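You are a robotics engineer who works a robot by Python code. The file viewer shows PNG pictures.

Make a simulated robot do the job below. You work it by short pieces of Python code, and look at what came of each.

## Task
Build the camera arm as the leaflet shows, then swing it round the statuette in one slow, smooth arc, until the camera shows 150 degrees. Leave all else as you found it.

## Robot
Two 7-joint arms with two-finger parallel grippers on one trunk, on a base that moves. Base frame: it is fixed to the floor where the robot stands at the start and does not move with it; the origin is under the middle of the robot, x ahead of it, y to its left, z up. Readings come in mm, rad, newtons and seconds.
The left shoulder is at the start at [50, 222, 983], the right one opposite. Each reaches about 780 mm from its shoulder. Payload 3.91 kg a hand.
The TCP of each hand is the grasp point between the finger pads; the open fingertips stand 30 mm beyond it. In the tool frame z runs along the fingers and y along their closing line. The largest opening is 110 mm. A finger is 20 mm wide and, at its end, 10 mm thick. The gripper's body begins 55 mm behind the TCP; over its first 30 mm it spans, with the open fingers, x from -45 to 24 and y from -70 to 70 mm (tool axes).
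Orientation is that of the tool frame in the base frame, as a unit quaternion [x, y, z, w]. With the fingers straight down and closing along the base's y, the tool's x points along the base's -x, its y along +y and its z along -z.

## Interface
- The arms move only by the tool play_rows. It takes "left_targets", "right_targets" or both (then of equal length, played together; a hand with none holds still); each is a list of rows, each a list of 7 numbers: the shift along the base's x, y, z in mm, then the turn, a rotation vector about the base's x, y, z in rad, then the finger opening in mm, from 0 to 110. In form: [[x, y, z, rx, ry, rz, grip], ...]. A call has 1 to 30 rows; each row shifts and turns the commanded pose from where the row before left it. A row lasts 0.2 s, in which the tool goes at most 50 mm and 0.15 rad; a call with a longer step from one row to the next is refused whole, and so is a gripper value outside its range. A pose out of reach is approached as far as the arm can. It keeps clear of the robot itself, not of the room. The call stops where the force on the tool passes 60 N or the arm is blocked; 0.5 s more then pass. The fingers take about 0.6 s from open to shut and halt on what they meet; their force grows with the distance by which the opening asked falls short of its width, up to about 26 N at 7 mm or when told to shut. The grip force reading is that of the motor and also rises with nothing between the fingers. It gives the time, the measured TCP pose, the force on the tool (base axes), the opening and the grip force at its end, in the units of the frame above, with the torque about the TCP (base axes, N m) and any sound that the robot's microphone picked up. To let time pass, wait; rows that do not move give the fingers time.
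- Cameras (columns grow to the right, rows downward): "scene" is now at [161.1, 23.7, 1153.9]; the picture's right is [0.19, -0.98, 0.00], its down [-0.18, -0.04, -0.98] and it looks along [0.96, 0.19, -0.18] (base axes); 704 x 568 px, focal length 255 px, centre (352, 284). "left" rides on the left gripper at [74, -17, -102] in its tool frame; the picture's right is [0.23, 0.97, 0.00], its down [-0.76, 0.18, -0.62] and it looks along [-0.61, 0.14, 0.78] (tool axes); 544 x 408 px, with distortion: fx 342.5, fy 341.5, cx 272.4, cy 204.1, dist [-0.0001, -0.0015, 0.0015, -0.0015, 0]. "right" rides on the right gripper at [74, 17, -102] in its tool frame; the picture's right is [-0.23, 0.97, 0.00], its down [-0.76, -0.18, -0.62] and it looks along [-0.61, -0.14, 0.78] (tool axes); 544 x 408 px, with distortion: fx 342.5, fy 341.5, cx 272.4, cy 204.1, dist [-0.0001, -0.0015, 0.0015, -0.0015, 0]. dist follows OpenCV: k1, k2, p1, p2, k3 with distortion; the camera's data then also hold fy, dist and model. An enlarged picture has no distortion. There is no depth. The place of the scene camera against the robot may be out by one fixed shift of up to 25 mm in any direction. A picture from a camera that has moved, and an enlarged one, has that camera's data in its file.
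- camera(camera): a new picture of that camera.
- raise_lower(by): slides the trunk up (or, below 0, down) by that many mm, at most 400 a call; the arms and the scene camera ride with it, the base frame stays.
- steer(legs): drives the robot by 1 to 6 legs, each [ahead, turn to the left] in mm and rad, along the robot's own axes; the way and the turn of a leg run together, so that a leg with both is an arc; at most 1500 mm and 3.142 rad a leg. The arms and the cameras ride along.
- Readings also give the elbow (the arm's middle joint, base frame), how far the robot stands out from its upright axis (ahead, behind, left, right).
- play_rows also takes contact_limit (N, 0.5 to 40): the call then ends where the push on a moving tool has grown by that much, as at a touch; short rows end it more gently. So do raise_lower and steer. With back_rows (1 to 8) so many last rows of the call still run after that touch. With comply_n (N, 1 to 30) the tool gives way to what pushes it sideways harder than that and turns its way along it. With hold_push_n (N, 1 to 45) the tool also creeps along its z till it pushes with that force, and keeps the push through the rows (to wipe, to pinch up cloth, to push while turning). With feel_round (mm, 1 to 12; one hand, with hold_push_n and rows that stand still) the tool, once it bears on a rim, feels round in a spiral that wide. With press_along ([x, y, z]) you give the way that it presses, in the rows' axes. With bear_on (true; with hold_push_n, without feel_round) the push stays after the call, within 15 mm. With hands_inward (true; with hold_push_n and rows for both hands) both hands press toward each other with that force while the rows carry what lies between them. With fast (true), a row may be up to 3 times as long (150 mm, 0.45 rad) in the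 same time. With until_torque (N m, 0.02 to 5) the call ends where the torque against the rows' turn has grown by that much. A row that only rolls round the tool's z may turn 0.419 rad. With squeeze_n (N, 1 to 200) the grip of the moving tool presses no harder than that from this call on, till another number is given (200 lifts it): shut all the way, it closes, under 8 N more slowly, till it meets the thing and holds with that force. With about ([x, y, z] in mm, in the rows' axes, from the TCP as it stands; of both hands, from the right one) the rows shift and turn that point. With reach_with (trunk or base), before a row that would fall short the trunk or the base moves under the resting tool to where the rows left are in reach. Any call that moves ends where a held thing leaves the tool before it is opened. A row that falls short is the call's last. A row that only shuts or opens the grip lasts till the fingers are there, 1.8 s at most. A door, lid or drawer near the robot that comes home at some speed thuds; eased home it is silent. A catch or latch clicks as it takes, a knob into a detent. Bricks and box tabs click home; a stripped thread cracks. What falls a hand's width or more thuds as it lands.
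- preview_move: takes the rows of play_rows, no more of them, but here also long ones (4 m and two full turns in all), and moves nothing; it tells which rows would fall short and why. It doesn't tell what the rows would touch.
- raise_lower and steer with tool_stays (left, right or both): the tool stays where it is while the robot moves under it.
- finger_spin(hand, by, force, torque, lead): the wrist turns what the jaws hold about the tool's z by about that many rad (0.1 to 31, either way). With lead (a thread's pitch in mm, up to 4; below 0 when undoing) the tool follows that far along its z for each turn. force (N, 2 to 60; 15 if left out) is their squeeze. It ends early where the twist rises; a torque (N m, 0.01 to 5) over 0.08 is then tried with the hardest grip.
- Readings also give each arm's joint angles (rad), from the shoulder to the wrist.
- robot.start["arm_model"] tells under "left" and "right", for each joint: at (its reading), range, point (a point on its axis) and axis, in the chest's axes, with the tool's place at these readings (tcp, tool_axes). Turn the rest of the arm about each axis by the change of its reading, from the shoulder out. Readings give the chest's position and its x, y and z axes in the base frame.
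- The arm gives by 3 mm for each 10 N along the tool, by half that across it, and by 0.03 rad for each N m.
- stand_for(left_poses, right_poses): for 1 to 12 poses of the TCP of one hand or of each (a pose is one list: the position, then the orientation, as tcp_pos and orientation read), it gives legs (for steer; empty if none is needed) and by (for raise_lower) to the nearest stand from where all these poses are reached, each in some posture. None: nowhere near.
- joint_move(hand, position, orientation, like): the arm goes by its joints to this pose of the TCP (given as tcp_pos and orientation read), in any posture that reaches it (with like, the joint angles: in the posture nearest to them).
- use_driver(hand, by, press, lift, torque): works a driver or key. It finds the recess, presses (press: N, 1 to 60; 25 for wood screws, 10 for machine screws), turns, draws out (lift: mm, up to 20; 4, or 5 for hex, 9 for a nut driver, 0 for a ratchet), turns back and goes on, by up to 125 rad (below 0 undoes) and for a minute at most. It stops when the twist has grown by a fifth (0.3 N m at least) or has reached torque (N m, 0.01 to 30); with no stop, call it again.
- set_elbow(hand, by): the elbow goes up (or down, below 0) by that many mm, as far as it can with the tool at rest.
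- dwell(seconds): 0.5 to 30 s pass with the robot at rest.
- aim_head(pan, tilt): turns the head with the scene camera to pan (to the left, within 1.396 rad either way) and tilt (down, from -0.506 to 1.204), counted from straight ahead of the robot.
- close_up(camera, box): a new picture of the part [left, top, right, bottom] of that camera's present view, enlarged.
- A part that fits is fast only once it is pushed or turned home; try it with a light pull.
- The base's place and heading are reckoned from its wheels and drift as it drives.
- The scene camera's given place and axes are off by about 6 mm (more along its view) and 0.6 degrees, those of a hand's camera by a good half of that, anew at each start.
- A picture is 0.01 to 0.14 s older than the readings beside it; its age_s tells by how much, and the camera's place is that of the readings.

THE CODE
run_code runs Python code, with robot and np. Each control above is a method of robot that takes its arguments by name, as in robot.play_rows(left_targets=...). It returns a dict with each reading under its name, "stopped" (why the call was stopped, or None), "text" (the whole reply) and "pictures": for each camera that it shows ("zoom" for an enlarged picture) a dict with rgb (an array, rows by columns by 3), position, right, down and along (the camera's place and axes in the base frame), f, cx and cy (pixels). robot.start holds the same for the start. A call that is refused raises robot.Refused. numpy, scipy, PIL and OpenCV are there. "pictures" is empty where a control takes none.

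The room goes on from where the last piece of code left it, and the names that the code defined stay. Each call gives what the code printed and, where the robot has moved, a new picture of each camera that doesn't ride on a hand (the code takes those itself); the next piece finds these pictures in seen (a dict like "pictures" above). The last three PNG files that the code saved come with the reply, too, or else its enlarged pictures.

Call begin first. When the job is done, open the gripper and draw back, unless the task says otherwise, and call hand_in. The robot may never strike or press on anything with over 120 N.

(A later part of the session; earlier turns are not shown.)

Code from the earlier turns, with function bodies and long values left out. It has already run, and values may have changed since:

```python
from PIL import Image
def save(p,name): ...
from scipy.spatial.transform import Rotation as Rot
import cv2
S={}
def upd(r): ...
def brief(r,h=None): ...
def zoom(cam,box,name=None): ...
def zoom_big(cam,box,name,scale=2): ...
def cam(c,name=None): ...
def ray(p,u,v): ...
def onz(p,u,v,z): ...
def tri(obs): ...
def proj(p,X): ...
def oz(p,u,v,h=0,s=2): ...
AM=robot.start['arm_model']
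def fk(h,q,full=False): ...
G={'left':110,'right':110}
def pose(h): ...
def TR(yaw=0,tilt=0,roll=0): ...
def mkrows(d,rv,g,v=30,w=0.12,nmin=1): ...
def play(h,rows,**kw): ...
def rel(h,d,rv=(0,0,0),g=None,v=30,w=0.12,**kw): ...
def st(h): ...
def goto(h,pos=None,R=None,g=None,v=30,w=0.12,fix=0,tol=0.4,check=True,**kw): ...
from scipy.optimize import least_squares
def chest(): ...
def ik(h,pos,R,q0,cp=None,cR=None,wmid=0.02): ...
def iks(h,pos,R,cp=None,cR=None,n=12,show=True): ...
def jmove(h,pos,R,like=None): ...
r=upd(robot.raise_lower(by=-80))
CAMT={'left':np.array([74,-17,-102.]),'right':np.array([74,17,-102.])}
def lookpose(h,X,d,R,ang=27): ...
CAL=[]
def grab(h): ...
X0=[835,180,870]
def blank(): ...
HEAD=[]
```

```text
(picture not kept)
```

```python
O_=np.array([953.,450,1096]); U_=np.array([0,-1.,0]); V_=np.array([813-953.,0,830-1096]); V_/=np.linalg.norm(V_); SC=3
def Hplane(p,O=O_,U=U_,V=V_,sc=SC):
    K=np.array([[p['f'],0,p['cx']],[0,p['f'],p['cy']],[0,0,1]]); Rc=np.array([p['right'],p['down'],p['along']])
    return K@Rc@np.c_[U/sc,V/sc,O-p['position']]
def rect(p):
    H=Hplane(p); g=cv2.cvtColor(p['rgb'],cv2.COLOR_RGB2GRAY).astype(np.float32)
    im=cv2.warpPerspective(g,H,(460*SC,310*SC),flags=cv2.INTER_CUBIC|cv2.WARP_INVERSE_MAP)
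    m=cv2.warpPerspective(np.ones_like(g),H,(460*SC,310*SC),flags=cv2.INTER_NEAREST|cv2.WARP_INVERSE_MAP)
    im=cv2.GaussianBlur(im,(0,0),1.3); return im-cv2.GaussianBlur(im,(0,0),8),m,H
ref,mref,Href=rect(HEAD[0][0])
mk=cv2.erode(mref,np.ones((61,61))).astype(np.uint8); mk[290*SC:]=0; mk[:10*SC]=0; mk[:,440*SC:]=0
pts=cv2.goodFeaturesToTrack(ref,220,0.05,30,mask=mk,blockSize=15)[:,0].astype(int)
views=[('scene',i,p) for i,(p,_,_) in enumerate(HEAD)]+[(h,100+i,p) for i,(h,ps,_) in enumerate(CAL) for p in ps]
OBS=[]; w=22; sr=60
for vi,(h,gid,p) in enumerate(views):
    im,m,H=rect(p); loc=[]
    for j,(x,y) in enumerate(pts):
        if m[y,x]<.5: continue
        x0,y0=max(0,x-w-sr),max(0,y-w-sr); sub=im[y0:y+w+sr+1,x0:x+w+sr+1]
        c=cv2.matchTemplate(sub,ref[y-w:y+w+1,x-w:x+w+1],cv2.TM_CCOEFF_NORMED); _,mx,_,(a,b)=cv2.minMaxLoc(c)
        if mx<0.88 or a in(0,c.shape[1]-1) or b in(0,c.shape[0]-1): continue
        da=.5*(c[b,a-1]-c[b,a+1])/(c[b,a-1]-2*mx+c[b,a+1]); db=.5*(c[b-1,a]-c[b+1,a])/(c[b-1,a]-2*mx+c[b+1,a])
        X,Y=x0+a+w+da,y0+b+w+db
        if m[int(Y)-w:int(Y)+w,int(X)-w:int(X)+w].min()<.5: continue
        q=H@[X,Y,1]; loc.append((vi,j,q[0]/q[2],q[1]/q[2],X-x,Y-y))
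    if len(loc)>=3:
        L=np.array(loc); med=np.median(L[:,4:],0); L=L[np.linalg.norm(L[:,4:]-med,axis=1)<20]; OBS+=L[:,:4].tolist()
OBS=np.array(OBS); print(len(pts),len(OBS),np.bincount(OBS[:,0].astype(int)))
```

```text
203 4430 [203 200 203 203 163 188 180  88  46  68  62  48  70  90  39  64  68  35  57  74  43  64 107  28  74  49  63  56  28  36  53  96  63 104  63  76  92  46  43
  65  49  61  66  53  70  72  40  93  71  55  43  67  41  34  57  46  60  54]
at 108 s; pictures: none, as the robot has not moved
```

```python
from scipy.sparse import lil_matrix
def orthoR(p):
    M=np.array([p['right'],p['down'],p['along']],float).T; u,_,vt=np.linalg.svd(M); return u@vt
cams=['left','right','scene']; gids=sorted({g for _,g,_ in views})
vc=np.array([cams.index(h) for h,_,_ in views]); vg=np.array([gids.index(g) for _,g,_ in views])
vR=np.array([orthoR(p) for _,_,p in views]); vt=np.array([p['position'] for _,_,p in views]); vK=np.array([[p['f'],p['cx'],p['cy']] for _,_,p in views])
oi=OBS[:,0].astype(int); oj=OBS[:,1].astype(int); ouv=OBS[:,2:]+0.5
X0_=O_+pts[:,:1]/SC*U_+pts[:,1:]/SC*V_; ng=len(gids); NP=24
def unpack(x): return x[:18].reshape(3,6),x[18:21],x[21:24],x[NP:NP+6*ng].reshape(ng,6),x[NP+6*ng:].reshape(-1,3)+X0_
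def res(x):
    dc,sh,df,dg,X=unpack(x)
    Rv=vR@Rot.from_rotvec(dc[vc,:3]*1e-3).as_matrix()@Rot.from_rotvec(dg[vg,:3]*1e-3).as_matrix()
    tv=vt+np.einsum('nij,nj->ni',vR,dc[vc,3:])+dg[vg,3:]+(vc==2)[:,None]*sh
    c=np.einsum('nji,nj->ni',Rv[oi],X[oj]-tv[oi]); uv=c[:,:2]/c[:,2:]*vK[oi,:1]*(1+1e-3*df[vc[oi]])[:,None]+vK[oi,1:]
    return np.r_[((uv-ouv)/0.3).ravel(),(dc/np.array([10,10,10,6,6,6])).ravel(),sh/15,df/3,(dg/np.array([.3,.3,.3,.15,.15,.15])).ravel()]
n=NP+6*ng+3*len(pts); m=2*len(OBS)+NP+6*ng
Sp=lil_matrix((m,n),dtype=int)
for k in range(len(OBS)):
    cols=list(range(6*vc[oi[k]],6*vc[oi[k]]+6))+[18,19,20,21+vc[oi[k]]]+list(range(NP+6*vg[oi[k]],NP+6*vg[oi[k]]+6))+list(range(NP+6*ng+3*oj[k],NP+6*ng+3*oj[k]+3))
    Sp[2*k,cols]=1; Sp[2*k+1,cols]=1
for k in range(NP+6*ng): Sp[2*len(OBS)+k,k]=1
from scipy.optimize._numdiff import approx_derivative, group_columns
import scipy.sparse as sps, scipy.sparse.linalg as spl
Sp=Sp.tocsr(); grp=group_columns(Sp); x=np.zeros(n)
for it in range(10):
    r0=res(x); J=approx_derivative(res,x,method='2-point',sparsity=(Sp,grp),abs_step=1e-4)
    wgt=np.ones(m)
    if it>1: wgt[:2*len(OBS)]=1/np.sqrt(1+(r0[:2*len(OBS)]/2)**2)
    Jw=sps.diags(wgt)@J; Hh=(Jw.T@Jw).toarray()+1e-6*np.eye(n); x=x-np.linalg.solve(Hh,Jw.T@(wgt*r0))
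dc,sh,df,dg,XL=unpack(x); r0=res(x)
print('median px',np.median(abs(r0[:2*len(OBS)]))*.3); print(dc,sh,df); print('sd',np.sqrt(np.diag(np.linalg.inv(Hh))[:24])); print('group rms',np.sqrt((dg**2).mean(0))); print(dg)
```

```text
median px 0.06845810999278967
[[-4.6   2.51 -7.64  2.15  3.6  -3.3 ]
 [ 4.06  0.51  0.81 -0.15 -0.11  6.36]
 [-1.82  2.18  4.04  3.71  0.82  1.5 ]] [ 2.7  -4.16 -6.86] [-0.7   0.69 -0.28]
sd [0.25 0.26 0.32 0.13 0.15 0.48 0.24 0.23 0.32 0.12 0.14 0.47 0.29 0.3  0.3  0.21 0.28 0.43 0.7  0.36 0.72 0.44 0.36 0.39]
group rms [0.4  0.55 0.57 0.44 0.32 0.33]
[[ 0.   -0.05 -0.02  0.02  0.03  0.  ]
 [ 0.03 -0.04  0.03 -0.03 -0.01  0.04]
 [-0.    0.06  0.06  0.02  0.02 -0.04]
 [-0.04  0.13  0.04 -0.03 -0.06 -0.01]
 [-0.22  0.05 -0.05  0.01 -0.04 -0.08]
 [ 0.14  0.03  0.04  0.01  0.01  0.05]
 [ 0.09 -0.18 -0.09 -0.    0.05  0.04]
 [ 0.05  0.87  0.21 -0.02 -0.33  0.1 ]
 [-0.19  1.27  0.04  0.71  0.23  0.1 ]
 [ 0.63 -0.54 -0.39  0.22  1.02  0.08]
 [ 0.2  -0.3   1.88 -0.57 -0.37  0.06]
 [-0.19 -0.06 -0.13 -0.24  0.18 -0.16]
 [ 0.33 -0.63 -0.57  0.35  0.33  0.12]
 [-0.07 -0.41  0.1  -0.47 -0.17  0.4 ]
 [-0.46  0.33 -1.06  0.85 -0.32 -0.36]
 [-0.3  -0.53 -0.08 -0.7   0.34  0.09]
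 [ 0.91  0.71 -0.9   0.05 -0.17  0.78]
 [-0.08  0.54  0.31 -0.28 -0.38 -0.03]
 [-1.14  0.64  0.12 -0.67 -0.08 -0.72]
 [ 0.13 -0.78  0.46  1.06  0.13  0.04]
 [ 0.43 -0.76 -0.   -0.65  0.2  -0.11]
 [ 0.49 -0.53  0.62  0.23  0.23  0.71]
 [-0.28  0.69  0.31  0.19 -0.53 -0.53]
 [-0.45 -0.51 -0.93 -0.04 -0.3  -0.58]]
at 108 s; pictures: none, as the robot has not moved
```

```python
DC={c:dc[i].copy() for i,c in enumerate(cams)}; SH=sh.copy(); DF={c:df[i] for i,c in enumerate(cams)}
def corr(p,c):
    if p.get('corr'): return p
    p=dict(p); R=orthoR(p); t=np.array(p['position'])+R@DC[c][3:]+(SH if c=='scene' else 0)
    R=R@Rot.from_rotvec(DC[c][:3]*1e-3).as_matrix()
    p['right'],p['down'],p['along']=R.T; p['position']=t; p['f']*=1+1e-3*DF[c]
    if 'fy' in p: p['fy']*=1+1e-3*DF[c]
    p['cx']-=.5; p['cy']-=.5; p['corr']=True; p['cam']=c
    p['tool']={h:pose(h) for h in('left','right')}
    return p
LAST={}
def cam(c,name=None):
    p=corr(robot.camera(camera=c)['pictures'][c],c); LAST[c]=p
    if name: save(p,name)
    return p
def zoom(c,box,name=None):
    p=corr(robot.close_up(camera=c,box=[float(b) for b in box])['pictures']['zoom'],c)
    if name: save(p,name)
    return p
def zat(c,X,size,name=None,fresh=True):
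    "zoom on the 3D point X; size = width of view in mm"
    f=cam(c) if fresh else LAST[c]; H,W=f['rgb'].shape[:2]; u,v=proj(f,X); z=(np.array(X)-f['position'])@f['along']
    w=np.clip(size*f['f']/z,W/9,W); hh=w*H/W
    x0=np.clip(u-w/2,0,W-w); y0=np.clip(v-hh/2,0,H-hh)
    return zoom(c,[int(x0),int(y0),int(x0+w),int(y0+hh)],name)
def circ(c,r,ax=(0,0,1),n=48):
    ax=np.array(ax,float); ax/=np.linalg.norm(ax); a=np.cross(ax,[0,1,0] if abs(ax[1])<.9 else [1,0,0]); a/=np.linalg.norm(a); b=np.cross(ax,a); t=np.linspace(0,2*np.pi,n+1)[:,None]
    return np.array(c,float)+r*(np.cos(t)*a+np.sin(t)*b)
def draw(p,lines=(),s=1,gam=1,grid=0,rot=False):
    im=p['rgb']
    if gam!=1: im=(255*(im/255.)**gam).astype(np.uint8)
    im=np.ascontiguousarray(cv2.resize(im,None,fx=s,fy=s,interpolation=cv2.INTER_CUBIC))
    cols=[(0,255,0),(255,0,255),(0,255,255),(255,255,0),(255,90,0)]
    for i,L in enumerate(lines):
        uv=(np.array([proj(p,X) for X in np.atleast_2d(L)])+.5)*s-.5; c=cols[i%5]
        if len(uv)==1: cv2.drawMarker(im,tuple(int(round(a)) for a in uv[0]),c,cv2.MARKER_CROSS,9,1)
        else: cv2.polylines(im,[(uv*16).round().astype(np.int32)],False,c,1,cv2.LINE_AA,4)
    if grid:
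        for a in range(0,im.shape[1],grid): cv2.line(im,(a,0),(a,6),(255,255,0),1); cv2.putText(im,str(a),(a+2,16),0,.33,(255,255,0),1)
        for a in range(grid,im.shape[0],grid): cv2.line(im,(0,a),(6,a),(255,255,0),1); cv2.putText(im,str(a),(8,a+4),0,.33,(255,255,0),1)
    return im
def show(p,name='a.png',lines=(),s=1,gam=1,grid=0): Image.fromarray(draw(p,lines,s,gam,grid)).save(name)
def T2W(h,X,p=None):
    t,R=pose(h) if p is None else p['tool'][h]; return t+R.apply(np.array(X,float))
def W2T(h,X,p=None):
    t,R=pose(h) if p is None else p['tool'][h]; return R.inv().apply(np.array(X,float)-t)
def fing(h,p=None):
    g=S[h+'_finger_gap']/2
    return [T2W(h,[[-10,s*g,-10],[-10,s*g,30],[10,s*g,30],[10,s*g,-10]],p) for s in(1,-1)]+[T2W(h,[[0,0,0]],p)]
for h,nm in(('left','a.png'),('right','b.png')):
    rel(h,[0,0,0],g=20); upd(robot.dwell(seconds=.5)); p=zat(h,T2W(h,[0,0,12]),75); show(p,nm,fing(h),gam=.55,s=1.5); st(h)
```

```text
left: p=[ 680.9  521.4 1149.4] F=[-0.4, 0.2, -0.4] T=[0.01, -0.01, -0.02] gap=20.1 gf=0.1 t=109.2
right: p=[ 677.3 -284.3 1129.1] F=[-0.1, -0.1, -0.3] T=[0.02, -0.03, -0.01] gap=20.5 gf=0.0 t=110.6
at 111 s; pictures: scene, a.png, b.png
```

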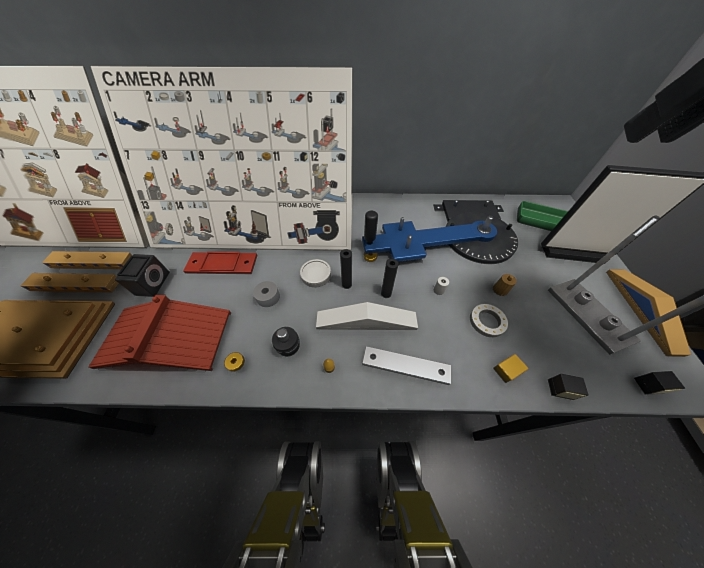

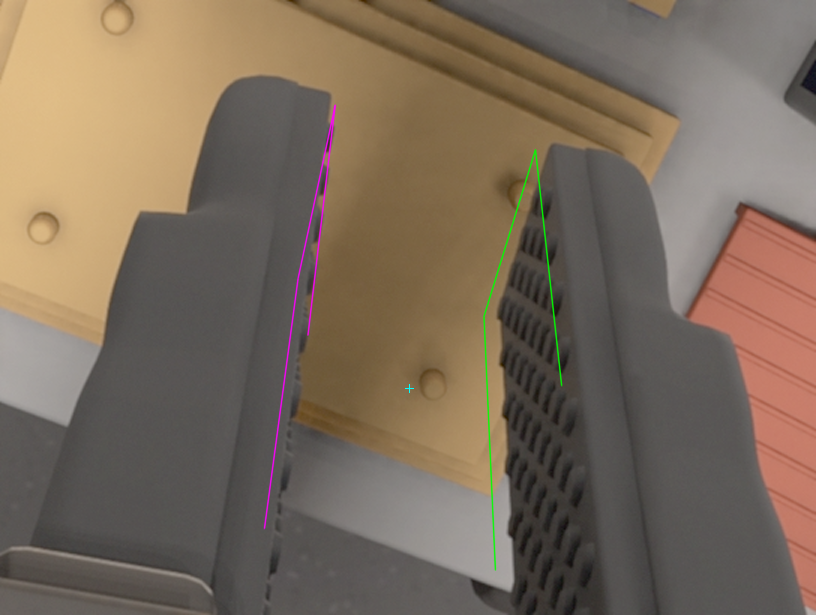

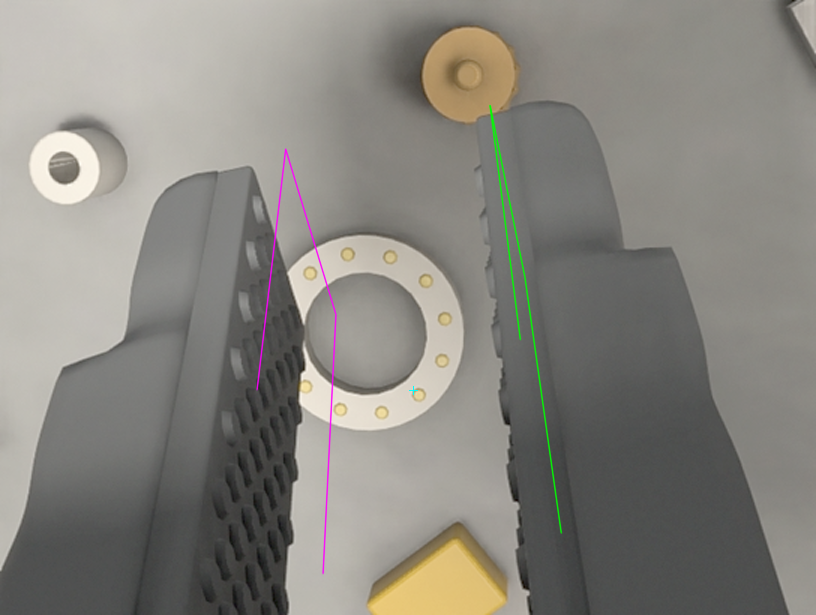

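```python
QCAL=np.array([[1.73,0.185,-1.58,1.834,-2.183,1.363,1.391],[1.663,0.524,-1.588,1.878,-1.984,0.827,0.675],[1.522,0.251,-1.676,2.25,-2.813,1.623,1.672],[1.763,-0.18,-1.576,1.524,-2.136,1.765,1.803],[1.714,-0.042,-1.41,1.157,-1.82,1.48,0.855],[1.456,0.487,-1.428,2.091,-2.398,1.292,1.749],[1.789,-0.094,-1.648,1.742,-2.239,1.545,1.11],[1.614,0.19,-1.367,1.223,-1.48,1.185,-0.199],[1.826,0.408,-1.407,1.871,-1.89,1.257,0.944],
[1.667,1.292,-1.246,2.182,-1.724,1.232,0.595],[1.396,1.347,-1.279,1.857,-1.211,0.887,-0.48],[1.271,1.667,-1.45,2.51,-2.621,0.562,1.065],[1.578,0.958,-1.316,1.841,-1.759,1.375,0.539],[1.285,1.494,-1.271,2.115,-1.695,0.724,0.756],[1.443,1.072,-1.33,2.402,-2.313,1.34,0.581],[1.429,1.066,-1.185,1.531,-1.185,1.251,-0.709],[1.637,0.66,-1.742,2.473,-2.553,2.0,2.002]])
# camera in the tool frame per the readings, per group
for i,(h,ps,(t,R)) in enumerate(CAL):
    p=ps[0]; print(h,R.inv().apply(p['position']-t),np.degrees(Rot.from_matrix(R.as_matrix().T@orthoR(p)).as_rotvec()), ps[2]['position']-p['position'], t-fk(h,QCAL[i])[0])
```

```text
right [  73.5    19.55 -100.53] [-27.1  -34.7   98.64] [0. 0. 0.] [ 302.04    1.85 1144.81]
right [  73.4    16.64 -103.15] [-27.35 -34.51  99.02] [0. 0. 0.] [ 304.03    1.04 1143.95]
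right [  74.51   18.61 -101.26] [-27.42 -34.61  98.63] [0. 0. 0.] [ 302.8     0.33 1142.15]
right [  76.7    17.91 -100.96] [-27.28 -34.75  98.55] [0. 0. 0.] [ 301.71    0.8  1141.06]
right [  74.82   18.01 -104.69] [-27.41 -34.33  99.02] [0. 0. 0.] [ 303.52    0.84 1141.05]
right [  73.33   19.09 -103.29] [-27.54 -34.61  98.76] [0. 0. 0.] [ 305.32    1.11 1142.51]
right [  73.98   17.79 -101.73] [-27.15 -34.55  98.85] [0. 0. 0.] [ 303.45    0.54 1143.15]
right [  74.89   16.34 -101.61] [-27.56 -34.43  98.86] [0. 0. 0.] [ 303.14   -0.1  1144.85]
right [  74.68   18.34 -102.21] [-27.44 -34.6   98.68] [0. 0. 0.] [ 304.05    0.44 1144.93]
left [  72.92  -18.91 -103.07] [-32.52 -25.95  73.85] [0. 0. 0.] [ 303.38   -1.46 1142.52]
left [  73.38  -17.77 -102.59] [-32.51 -25.81  73.86] [0. 0. 0.] [ 303.28    0.41 1143.27]
left [  75.54  -18.16 -102.27] [-32.57 -25.94  73.8 ] [0. 0. 0.] [ 302.69    0.05 1142.36]
left [  73.76  -16.25 -103.48] [-32.5  -25.66  73.69] [0. 0. 0.] [ 302.2     1.4  1155.11]
left [  74.54  -17.03 -101.59] [-32.49 -25.78  73.84] [0. 0. 0.] [ 302.36    0.64 1148.64]
left [  73.63  -16.43 -101.73] [-32.48 -25.67  73.73] [0. 0. 0.] [ 302.52    1.71 1152.16]
left [  73.76  -17.43 -104.38] [-32.44 -25.87  73.83] [0. 0. 0.] [ 302.92    0.5  1142.25]
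left [  74.71  -16.97 -103.56] [-32.6  -25.69  73.82] [0. 0. 0.] [ 302.73    1.75 1143.92]
at 111 s; pictures: none, as the robot has not moved
```

```python
rel('right',[0,0,0],g=110); rel('left',[0,0,0],g=110)
upd(robot.dwell(seconds=1))
h='right'; f=cam(h); Xr=np.array([644,-231,836.]); u,v=proj(f,Xr); bx=[int(u-60),int(v-45),int(u+60),int(v+45)]
p0=zoom(h,bx); g0=cv2.cvtColor(p0['rgb'],cv2.COLOR_RGB2GRAY).astype(np.float32); t0=pose(h)[0]
def shift(g0,g1,c=(272,204),w=120):
    T=g0[c[1]-w:c[1]+w,c[0]-w:c[0]+w]; cc=cv2.matchTemplate(g1,T,cv2.TM_CCOEFF_NORMED); _,mx,_,(a,b)=cv2.minMaxLoc(cc)
    da=.5*(cc[b,a-1]-cc[b,a+1])/(cc[b,a-1]-2*mx+cc[b,a+1]); db=.5*(cc[b-1,a]-cc[b+1,a])/(cc[b-1,a]-2*mx+cc[b+1,a])
    return np.array([a+da+w-c[0],b+db+w-c[1]])
cum=np.zeros(3)
for d in [(0,0,0),(0,0,0),(1,0,0),(1,0,0),(1,0,0),(-1,0,0),(-1,0,0),(-1,0,0),(0,1,0),(0,1,0),(0,1,0),(0,-3,0),(0,.4,0),(0,.4,0),(0,0,0)]:
    rel(h,d); cum+=d; p=zoom(h,bx); s=shift(g0,cv2.cvtColor(p['rgb'],cv2.COLOR_RGB2GRAY).astype(np.float32))
    vis=onz(p0,272,204,836)-onz(p0,272+s[0],204+s[1],836)
    pred=onz(p,272+s[0],204+s[1],836)-onz(p0,272,204,836)
    cp,cR=chest(); 
    print(cum[:2],'seen',vis[:2],'tcp',pose(h)[0]-t0,'cam',p['position']-p0['position'],'fk',cR@fk(h,S[h+'_joint angles'])[0]+cp-t0,'err',pred[:2],S['clock'])
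blank()
```

```text
[0. 0.] seen [0.01 0.01] tcp [0. 0. 0.] cam [ 0.  -0.1  0.1] fk [-0.38  2.94  1.9 ] err [-0.02 -0.08] 113.9
[0. 0.] seen [ 0. -0.] tcp [0. 0. 0.] cam [-0. -0. -0.] fk [-0.38  2.94  1.9 ] err [-0.   -0.02] 114.2
[1. 0.] seen [ 0.94 -0.23] tcp [2.5 2.1 0.4] cam [ 2.8  -0.31 -1.2 ] fk [1.08 2.62 0.72] err [ 2.14 -0.64] 114.7
[2. 0.] seen [ 2.16 -0.28] tcp [3.4 2.  0.8] cam [ 3.7 -0.1 -2.4] fk [1.97 2.54 0.5 ] err [ 1.77 -0.56] 115.1
[3. 0.] seen [3.22 0.65] tcp [ 4.5  2.1 -0.9] cam [ 4.6   0.58 -2.2 ] fk [2.84 3.77 0.34] err [ 1.96 -1.56] 115.6
[2. 0.] seen [2.44 0.49] tcp [ 2.7  2.6 -0.8] cam [ 2.2   0.19 -3.4 ] fk [ 1.8   3.6  -0.46] err [ 0.5  -1.68] 116.1
[1. 0.] seen [1.28 0.74] tcp [2.8 3.7 0.4] cam [ 2.71 -0.82 -2.1 ] fk [0.82 3.92 0.55] err [ 2.16 -3.06] 116.5
[0. 0.] seen [0.18 0.71] tcp [ 1.1  2.3 -0.7] cam [ 0.9  -0.31 -3.3 ] fk [-0.22  3.99  0.62] err [ 1.35 -2.43] 117.0
[0. 1.] seen [0.18 1.69] tcp [ 0.6  3.4 -1.1] cam [ 0.4   2.49 -2.9 ] fk [-0.16  4.3   0.63] err [ 0.6  -0.32] 117.5
[0. 2.] seen [0.9  2.86] tcp [2.9 4.2 0.2] cam [ 1.1   1.09 -1.5 ] fk [0.71 5.87 1.55] err [ 0.45 -3.03] 118.0
[0. 3.] seen [0.97 3.78] tcp [2.9 5.2 1.6] cam [ 1.2   3.68 -1.  ] fk [0.93 6.96 2.28] err [ 0.38 -1.49] 118.5
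[0. 0.] seen [0.85 0.81] tcp [1.  2.5 0.1] cam [ 0.71 -0.1  -0.7 ] fk [0.56 3.21 1.94] err [ 0.51 -1.03] 119.0
[0.  0.4] seen [0.88 1.75] tcp [2.5 3.3 1.2] cam [ 0.89  0.59 -0.2 ] fk [0.79 4.54 2.  ] err [-0.32 -1.63] 119.4
[0.  0.8] seen [0.84 2.31] tcp [2.2 4.2 0.1] cam [ 3.29  1.99 -2.1 ] fk [0.53 5.52 0.82] err [ 2.24 -1.17] 120.0
[0.  0.8] seen [0.81 2.24] tcp [2.2 3.9 0.6] cam [ 3.29  1.69 -1.7 ] fk [0.52 5.46 1.18] err [ 2.35 -1.14] 120.3
at 120 s; pictures: scene, n.png
```

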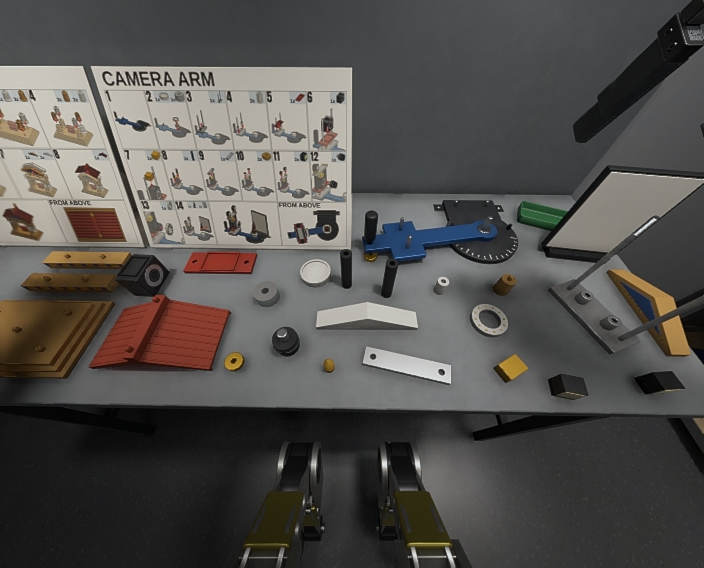

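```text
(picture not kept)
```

```python
LOG=[]
def upd(r):
    for k,v in r.items():
        if k!='pictures': S[k]=v
    if 'left_joint angles' in r: LOG.append({k:v for k,v in r.items() if k not in('pictures','text')})
    return r
CL=[]
def sample(h):
    upd(robot.dwell(seconds=.5)); rr=robot.camera(camera=h); p=rr['pictures'][h]
    CL.append((h,dict(LOG[-1]),np.array(p['position']),orthoR(p),p)); return rr
rs=np.random.RandomState(1)
def tour(h,poses):
    for p,R in poses:
        try:
            d=np.array(p)-pose(h)[0]; rv=(R*pose(h)[1].inv()).as_rotvec()
            t=robot.preview_move(**{h+'_targets':[[*d.tolist(),*rv.tolist(),110]]})['text']
            if 'every row is in reach' not in t: print('skip',np.round(p)); continue
            for k in range(3): rel(h,d/3,rv/3); rr=sample(h)
        except robot.Refused as e: print(e)
    return rr
rr=tour('right',[([780,-150,1080],TR(0,30)),([820,-100,1080],TR(40,50)),([800,-200,1080],TR(70,40)),([650,-100,1060],TR(30,0)),([600,-250,1080],TR(0,0)),([750,-60,1060],TR(-30,10)),([740,50,1050],TR(30,10)),([780,-120,1080],TR(100,0)),([800,-230,1080],TR(20,10)),([850,-200,1080],TR(0,55)),([760,-100,1080],TR(20,60)),([680,-280,1130],TR(0,25))])
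print(rr.keys())
print(np.array([c[1]['chest position'] for c in CL]).T); print(np.array([c[1]['chest axes'] for c in CL]).std(0)*1000)
blank()
```

```text
dict_keys(['stopped', 'text', 'taken', 'pictures'])
[[ 303.1  303.1  303.1  303.1  303.9  303.9  303.9  303.4  303.4  303.5  301.9  303.2  303.2  303.2  303.2  303.8  303.8  303.5  303.5  303.5  303.5  303.5
   303.5  303.5  304.2  304.2  304.2  303.2  303.2  303.2  303.2  303.2  303.3  303.3  303.2  303.2]
 [   0.8    0.8    0.8    0.8    0.3    0.3    0.3   -0.6   -0.6   -0.5    0.1    0.3    0.3    0.3    0.3    0.4    0.3   -0.4   -0.4   -0.4   -0.4   -0.4
    -0.4   -0.4   -0.5   -0.5   -0.5   -0.3   -0.3   -0.3   -0.2   -0.2   -0.2   -0.2   -0.2   -0.2]
 [1143.2 1143.2 1143.2 1143.2 1141.9 1141.9 1141.9 1147.3 1147.3 1147.3 1149.5 1145.2 1145.2 1145.2 1145.2 1143.8 1143.8 1142.5 1142.5 1142.5 1142.5 1142.5
  1142.5 1142.5 1140.6 1140.6 1140.6 1143.7 1143.7 1143.7 1145.8 1145.8 1146.  1146.  1146.  1146. ]]
[[0.   0.   0.  ]
 [0.   0.   0.03]
 [0.   0.03 0.  ]]
at 174 s; pictures: scene, n.png
```

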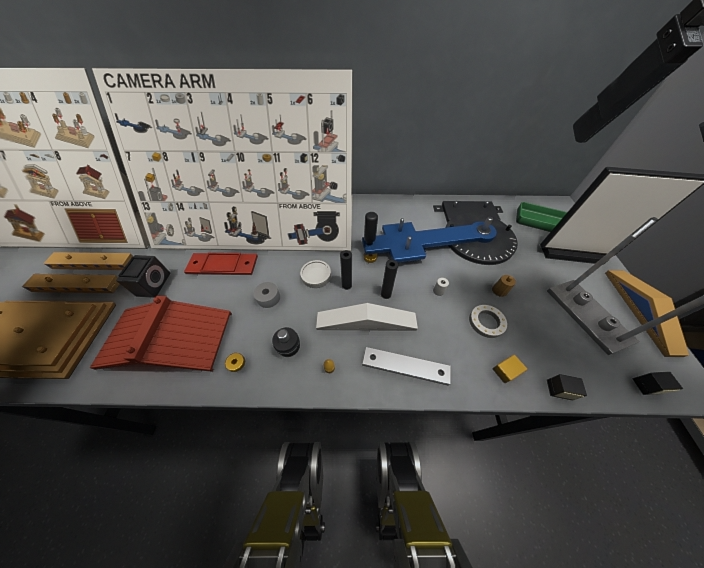

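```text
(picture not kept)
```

```python
rr=tour('left',[([720,600,1100],TR(40,20)),([720,700,1050],TR(55,45)),([740,380,1050],TR(0,10)),([770,260,1050],TR(-20,10)),([650,150,1050],TR(-40,0)),([760,50,1060],TR(-50,40)),([800,-80,1080],TR(-50,50)),([780,0,1070],TR(-80,45)),([720,100,1050],TR(-20,20)),([720,300,1080],TR(-20,30)),([700,480,1150],TR(10,15))])
def fk2(h,Q,x):
    m=AM[h]; Q=np.atleast_2d(Q); n=len(Q); R=np.tile(np.eye(3),(n,1,1)); t=np.zeros((n,3))
    for i in range(7):
        p=np.array(m['point'][i])+x[7+3*i:10+3*i]; a=np.array(m['axis'][i])+x[28+3*i:31+3*i]*1e-3; a=a/np.linalg.norm(a)
        Ri=Rot.from_rotvec(np.outer(Q[:,i]-m['at'][i]+x[i]*1e-3,a)).as_matrix()
        t=np.einsum('nij,nj->ni',R,p-Ri@p)+t; R=R@Ri
    u,_,vt=np.linalg.svd(np.array(m['tool_axes']).T)
    return R@(np.array(m['tcp'])+x[49:52])+t, R@(u@vt)@Rot.from_rotvec(x[52:55]*1e-3).as_matrix()
KX={}; MOUNT={}
CXY=np.mean([c[1]['chest position'][:2] for c in CL],0); CR=np.mean([c[1]['chest axes'] for c in CL],0).T; print(CXY,CR*1000)
for h in('right','left'):
    D=[c for c in CL if c[0]==h]; Q=np.array([c[1][h+'_joint angles'] for c in D]); cp=np.array([[*CXY,c[1]['chest position'][2]] for c in D])
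    tp=np.array([c[1][h+'_tcp_pos'] for c in D]); tR=Rot.from_quat([c[1][h+'_orientation'] for c in D]).as_matrix(); kp=np.array([c[2] for c in D]); kR=np.array([c[3] for c in D])
    M0=Rot.from_matrix(tR.transpose(0,2,1)@kR).mean().as_matrix()
    def parts(x):
        T,R=fk2(h,Q,x); T=T@CR.T+cp; R=CR@R
        return T-tp,Rot.from_matrix(R@tR.transpose(0,2,1)).as_rotvec()*1e3,T+R@(CAMT[h]+x[55:58])-kp,Rot.from_matrix(R@M0@Rot.from_rotvec(x[58:61]*1e-3).as_matrix()@kR.transpose(0,2,1)).as_rotvec()*1e3
    def f(x):
        a,b,c,d=parts(x); return np.r_[a.ravel()/.9,b.ravel()/2,c.ravel()/.9,d.ravel()/1.5,x[:7]/2,x[7:28]/.5,x[28:49]/1.5,x[49:52]/1,x[52:55]/2,x[55:58]/.4,x[58:]/5]
    print(h,'before',[np.sqrt((a**2).mean(0)) for a in parts(np.zeros(61))])
    s=least_squares(f,np.zeros(61)); KX[h]=s.x; print(h,'after',[np.sqrt((a**2).mean(0)) for a in parts(s.x)]); print(s.x[:7],s.x[49:])
    MOUNT[h]=(CAMT[h]+s.x[55:58],M0@Rot.from_rotvec(s.x[58:61]*1e-3).as_matrix()); print(MOUNT[h][0],MOUNT[h][1].T.round(4).tolist())
blank()
```

```text
[303.22  -0.12] [[1000.    -0.7    0. ]
 [   0.7 1000.     0. ]
 [   0.    -0.  1000. ]]
right before [array([0.68, 0.67, 1.19]), array([1.21, 1.51, 1.49]), array([0.75, 0.67, 1.07]), array([1.11, 1.43, 1.19])]
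right after [array([0.65, 0.65, 1.  ]), array([1.23, 1.43, 1.47]), array([0.61, 0.67, 0.83]), array([1.04, 1.38, 1.16])]
[ 0.67 -0.02  0.16  0.15  0.13 -0.19 -0.18] [ 0.11  0.05  0.36  0.06 -0.13 -0.18  0.24  0.21 -0.18  0.01  0.02 -0.  ]
[  74.24   17.21 -102.18] [[-0.2273, 0.9738, 0.0001], [-0.7615, -0.1777, -0.6234], [-0.6071, -0.1418, 0.7819]]
left before [array([0.64, 0.65, 1.07]), array([1.36, 1.32, 1.65]), array([0.67, 0.72, 1.08]), array([1.07, 1.45, 1.18])]
left after [array([0.63, 0.55, 0.78]), array([1.35, 1.31, 1.51]), array([0.64, 0.56, 0.79]), array([1.03, 1.45, 1.06])]
[ 0.64  0.81 -0.86 -0.11  0.66  0.69  0.04] [-0.13  0.2  -0.36  0.75  1.19 -0.04 -0.05 -0.19  0.01  0.04 -0.03 -0.01]
[  73.95  -17.19 -101.99] [[0.227, 0.9739, -0.0001], [-0.7615, 0.1774, -0.6234], [-0.6071, 0.1416, 0.7819]]
at 221 s; pictures: scene, n.png
```

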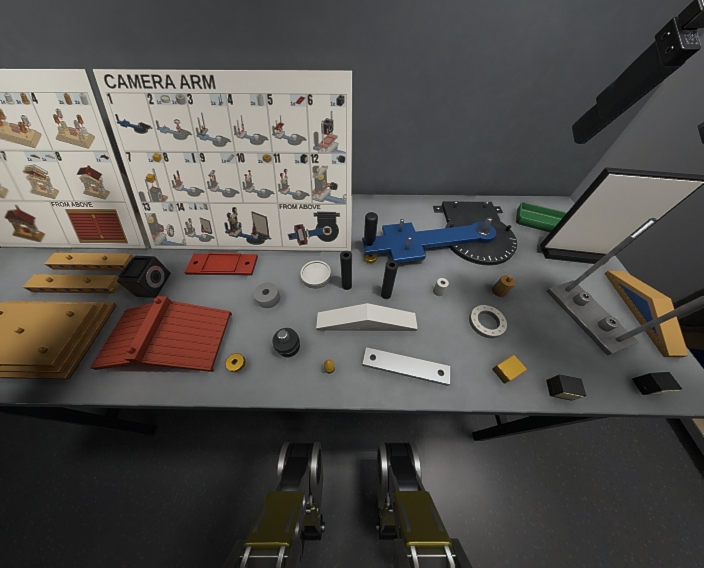

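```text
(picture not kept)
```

```python
for h,s in(('left',-1),('right',1)):
    M=np.array([[-s*0.2272,0.9738,0],[-0.7615,-s*0.1776,-0.6234],[-0.6071,-s*0.1417,0.7819]]).T; u,_,vt=np.linalg.svd(M); MOUNT[h]=(np.array([74.1,s*17.25,-102.1]),u@vt)
BASE={'xy':CXY.copy(),'R':CR.copy()}
def pose(h):
    T,R=fk2(h,S[h+'_joint angles'],KX[h]); cp=np.array(S['chest position'],float); Rc=np.array(S['chest axes'],float).T
    if np.linalg.norm(cp[:2]-BASE['xy'])<2.2: cp[:2]=BASE['xy']
    T=Rc@T[0]+cp; R=Rot.from_matrix(Rc@R[0]); t=np.array(S[h+'_tcp_pos'],float); Rt=Rot.from_quat(S[h+'_orientation'])
    return T+(t-T)*np.array([.28,.28,.5]), Rot.from_rotvec((Rt*R.inv()).as_rotvec()*.4)*R
def corr(p,c):
    if p.get('corr'): return p
    p=dict(p); R=orthoR(p); t=np.array(p['position'],float); p['tool']={h:pose(h) for h in('left','right')}
    if c!='scene':
        T,Rt=p['tool'][c]; t2=T+Rt.apply(MOUNT[c][0]); R2=Rt.as_matrix()@MOUNT[c][1]
        if np.linalg.norm(t2-t)>4: print('  cam pose mismatch',t2-t)
        R=Rot.from_rotvec(Rot.from_matrix(R@R2.T).as_rotvec()*.5).as_matrix()@R2; t=t2+(t-t2)*.25
        Rt=R@MOUNT[c][1].T; p['tool'][c]=(t-Rt@MOUNT[c][0],Rot.from_matrix(Rt))
    t=t+R@DC[c][3:]+(SH if c=='scene' else 0); R=R@Rot.from_rotvec(DC[c][:3]*1e-3).as_matrix()
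    p['right'],p['down'],p['along']=R.T; p['position']=t; p['f']*=1+1e-3*DF[c]
    if 'fy' in p: p['fy']*=1+1e-3*DF[c]
    p['cx']-=.5; p['cy']-=.5; p['corr']=True; p['cam']=c
    return p
def wait(s=.5): return upd(robot.dwell(seconds=s))
def grip(h,g,**kw): 
    G[h]=g; return play(h,[[0,0,0,0,0,0,g]],**kw)
ims=[]
for h in('left','right'):
    grip(h,20); wait(); p=zat(h,T2W(h,[0,0,18]),60); ims.append(draw(p,fing(h,p),gam=.55)); st(h); grip(h,110)
Image.fromarray(np.hstack(ims)).save('a.png')
```

```text
left: p=[ 700.13  478.13 1152.61] F=[-0.6, 0.1, -0.2] T=[0.02, -0.01, 0.01] gap=20.0 gf=0.1 t=222.6
right: p=[ 681.67 -282.48 1131.23] F=[-0.4, -0.7, 0.6] T=[0.0, -0.03, 0.0] gap=19.9 gf=0.1 t=225.1
at 226 s; pictures: scene, a.png
```

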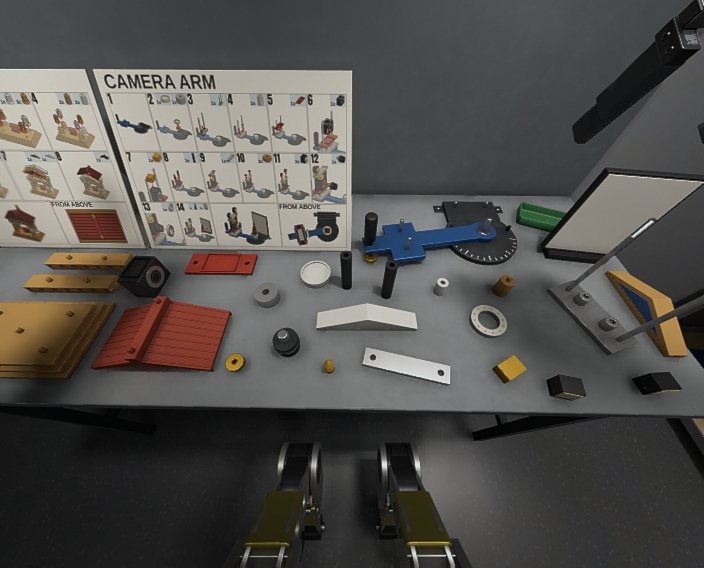

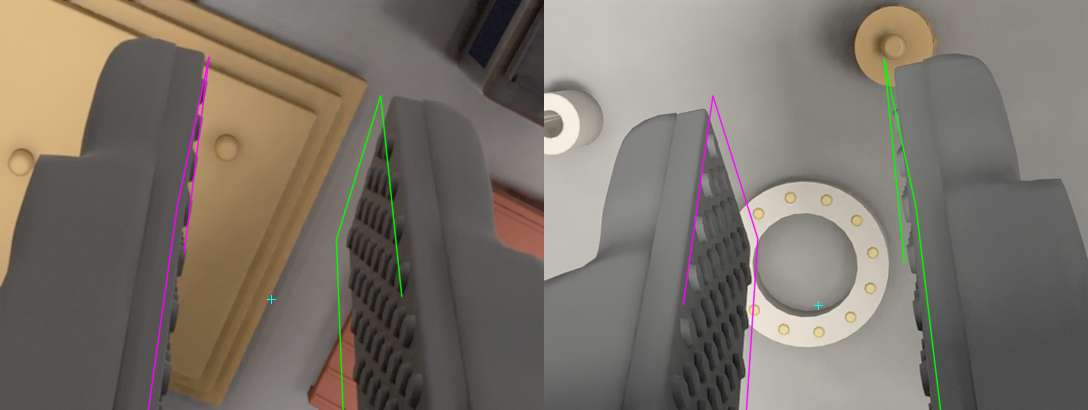

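```python
for k,(h,gid,p) in enumerate(views):
    if h=='scene': continue
    T,R=fk2(h,QCAL[gid-100],KX[h]); R=CR@R[0]; t2=CR@T[0]+[*CXY,0]+R@MOUNT[h][0]; R2=R@MOUNT[h][1]
    t=np.array(p['position']); vt_=t.copy(); vt_[:2]=t2[:2]+(t-t2)[:2]*.28
    vR[k]=Rot.from_rotvec(Rot.from_matrix(orthoR(p)@R2.T).as_rotvec()*.6).as_matrix()@R2
    views[k]=(h,gid,dict(p,pos2=vt_))
vt=np.array([p.get('pos2',p['position']) for _,_,p in views])
# finger corner rays in the camera frame
FP={}
for h in('left','right'):
    grip(h,20); wait(); FP[h]=zat(h,T2W(h,[0,0,18]),60); grip(h,110)
def cray(p,u,v): return np.array([(u-p['cx'])/p['f'],(v-p['cy'])/p['f']])
FO=[('left',-1,cray(FP['left'],203,52)),('left',1,cray(FP['left'],391,97)),('right',-1,cray(FP['right'],162,109)),('right',1,cray(FP['right'],351,68))]
def res2(x):
    fx=x[-3:]; dc,sh,df,dg,X=unpack(x[:-3]); r=res(x[:-3]); r[-6*ng:]=(dg/np.array([.7,.7,.7,.3,.3,.55])).ravel(); e=[]
    for h,s,uv in FO:
        d=dc[cams.index(h)]; t=MOUNT[h][0]+MOUNT[h][1]@d[3:]; R=MOUNT[h][1]@Rot.from_rotvec(d[:3]*1e-3).as_matrix()
        c=R.T@(np.array([10+fx[0],s*(10+fx[1]),30+fx[2]])-t); e+=list((c[:2]/c[2]-uv)*150/.15)
    return np.r_[r,e,fx/np.array([.7,1.5,.7])]
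Sp2=sps.bmat([[Sp,None],[sps.hstack([np.ones((11,18)),sps.csr_matrix((11,n-18))]),np.ones((11,3))]]).tocsr(); grp2=group_columns(Sp2); x2=np.r_[x,0,0,0]
for it in range(6):
    r0=res2(x2); J=approx_derivative(res2,x2,method='2-point',sparsity=(Sp2,grp2),abs_step=1e-4); wgt=np.ones(len(r0))
    if it>1: wgt[:2*len(OBS)]=1/np.sqrt(1+(r0[:2*len(OBS)]/2)**2)
    Jw=sps.diags(wgt)@J; Hh=(Jw.T@Jw).toarray()+1e-6*np.eye(len(x2)); x2=x2-np.linalg.solve(Hh,Jw.T@(wgt*r0))
dc,sh,df,dg,XL=unpack(x2[:-3]); print(dc,sh,df,x2[-3:],res2(x2)[-11:]); print('sd',np.sqrt(np.diag(np.linalg.inv(Hh))[:24])); print('group rms',np.sqrt((dg[7:]**2).mean(0)))
DC={c:dc[i].copy() for i,c in enumerate(cams)}; SH=sh.copy(); DF={c:df[i] for i,c in enumerate(cams)}; XLEAF=XL.copy()
blank()
```

```text
[[-5.03  2.47 -7.18  1.66  4.32 -3.51]
 [ 3.95  0.79  1.01 -0.3  -0.64  6.21]
 [-2.16  2.58  4.01  3.64  0.72  1.51]] [ 2.58 -3.89 -6.55] [-0.41  0.47 -0.12] [-0.63  1.01 -0.23] [-0.02  1.63  0.34 -0.46 -0.14 -0.81 -0.   -0.41 -0.9   0.68 -0.33]
sd [0.44 0.46 0.55 0.13 0.32 1.09 0.43 0.43 0.54 0.13 0.3  1.07 0.52 0.53 0.54 0.39 0.55 0.75 1.58 0.67 1.55 0.48 0.38 0.46]
group rms [0.64 0.67 0.56 0.31 0.29 0.41]
at 231 s; pictures: scene, n.png
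```

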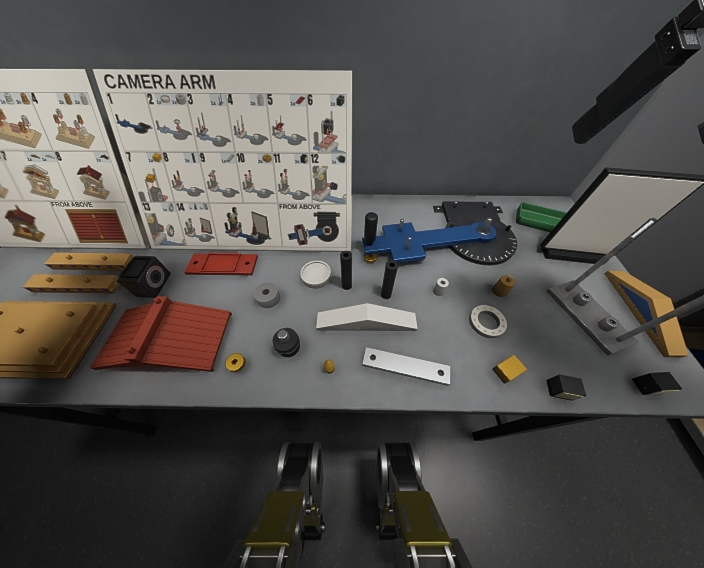

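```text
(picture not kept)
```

```python
def rectv(p,O,U,V,w,h,sc):
    O=np.array(O,float);U=np.array(U,float);V=np.array(V,float)
    H=Hplane(p,O-U*w/2-V*h/2,U,V,sc); return cv2.warpPerspective(p['rgb'],H,(int(w*sc),int(h*sc)),flags=cv2.INTER_CUBIC|cv2.WARP_INVERSE_MAP)
def ticks(im,sc,u0,du,v0,dv,step):
    Hh,W=im.shape[:2]; ov=im.copy(); tx=[]
    for val in np.arange(np.ceil(min(u0,u0+du*W/sc)/step)*step,max(u0,u0+du*W/sc),step):
        a=int(round((val-u0)*du*sc)); cv2.line(ov,(a,0),(a,Hh),(0,255,255),1); tx.append(('%d'%val,(a+2,11)))
    for val in np.arange(np.ceil(min(v0,v0+dv*Hh/sc)/step)*step,max(v0,v0+dv*Hh/sc),step):
        a=int(round((val-v0)*dv*sc)); cv2.line(ov,(0,a),(W,a),(0,255,255),1); tx.append(('%d'%val,(2,a-2)))
    im=cv2.addWeighted(im,.78,ov,.22,0)
    for t,q in tx: cv2.putText(im,t,q,0,.38,(0,0,0),3); cv2.putText(im,t,q,0,.38,(255,255,0),1)
    return im
def gamma(im,g): return im if g==1 else (255*(im/255.)**g).astype(np.uint8)
def ortho(p,X,w=100,h=None,sc=None,step=10,gam=1,lines=()):
    h=h or w; sc=sc or 500/w; X=np.array(X,float)
    im=gamma(rectv(p,X,[0,-1,0],[-1,0,0],w,h,sc),gam); im=ticks(im,sc,X[1]+w/2,-1,X[0]+h/2,-1,step)
    for i,L in enumerate(lines):
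        L=np.atleast_2d(L); o=p['position']; L=o+(L-o)*((X[2]-o[2])/(L[:,2]-o[2]))[:,None]
        uv=np.c_[(X[1]+w/2-L[:,1])*sc,(X[0]+h/2-L[:,0])*sc]; c=[(0,255,0),(255,0,255),(255,60,0)][i%3]
        if len(uv)==1: cv2.drawMarker(im,tuple(int(round(a)) for a in uv[0]),c,cv2.MARKER_CROSS,9,1)
        else: cv2.polylines(im,[(uv*16).round().astype(np.int32)],False,c,1,cv2.LINE_AA,4)
    return im
def side(p,X,w=100,h=None,sc=None,step=10,gam=1,n=None):
    h=h or w; sc=sc or 500/max(w,h); X=np.array(X,float); d=X-p['position'] if n is None else np.array(n,float); d[2]=0; d/=np.linalg.norm(d); U=np.array([d[1],-d[0],0])
    im=gamma(rectv(p,X,U,[0,0,-1],w,h,sc),gam); return ticks(im,sc,-w/2,1,X[2]+h/2,-1,step)
def out(ims,name='a.png'):
    if not isinstance(ims,list): ims=[ims]
    H=max(i.shape[0] for i in ims); Image.fromarray(np.hstack([np.pad(i,((0,H-i.shape[0]),(0,4),(0,0))) for i in ims])).save(name)
h='right'
goto(h,[610,-160,960],TR(0,0),g=0); goto(h,[612,-160,885],fix=1)
r=rel(h,[0,0,-40],v=1.5,contact_limit=3); st(h); wait(); st(h)
print('table',pose(h)[0][2]-30)
rel(h,[0,0,120])
goto(h,[800,-150,1040],TR(0,40),g=110); wait(); f=cam(h,'a.png')
```

```text
goto err right [ 3.03 -2.67  1.7 ] [ 0.42 -0.11  0.08]
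STOP right stopped in row 27 (right hand): the force on the tool changed by as much as was asked; the commanded pose now lies on the row's line, as far along as the tool got
right: p=[ 611.5  -162.49  850.3 ] F=[-1.2, 0.4, 0.7] T=[0.04, 0.0, 0.03] gap=0.0 gf=20.5 t=240.5
right: p=[ 611.93 -163.02  849.9 ] F=[0.0, -0.3, 0.2] T=[0.04, 0.01, 0.01] gap=0.0 gf=20.5 t=241.0
table 819.9017575748284
at 245 s; pictures: scene, a.png
```

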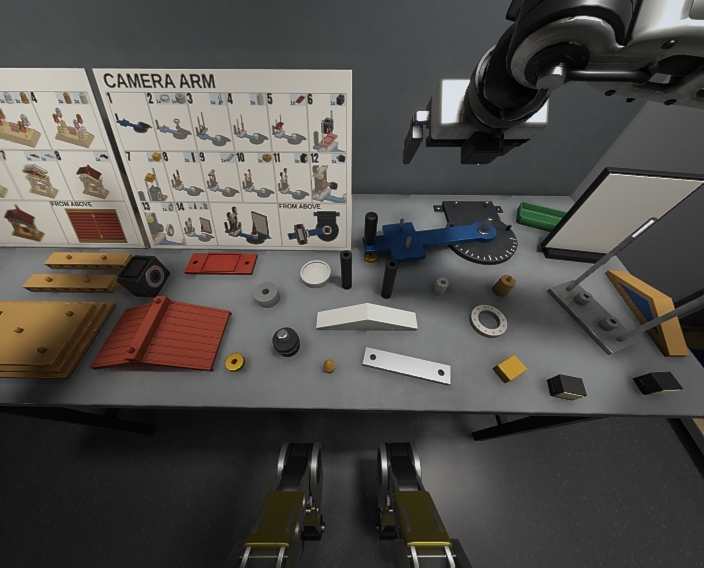

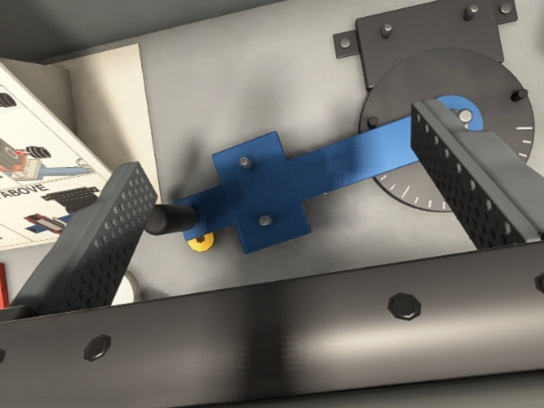

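```python
ZT=820.
pa=zat(h,[815,-80,846],170); 
goto(h,[830,-285,1050],TR(0,42)); wait(); pb=zat(h,[885,-285,840],220)
out([ortho(pa,[815,-85,846],140,120,4.5),ortho(pb,[885,-285,832],170,190,3.2,gam=.7)],'a.png')
goto(h,[740,-330,1130],TR(0,25)); wait()
upd(robot.aim_head(pan=-0.2,tilt=0.7)); wait()
sa=zat('scene',[815,-80,860],200); sb=zat('scene',[870,-285,850],220); save(sa,'b.png'); save(sb,'c.png')
```

```text
at 250 s; pictures: scene, a.png, b.png, c.png
```

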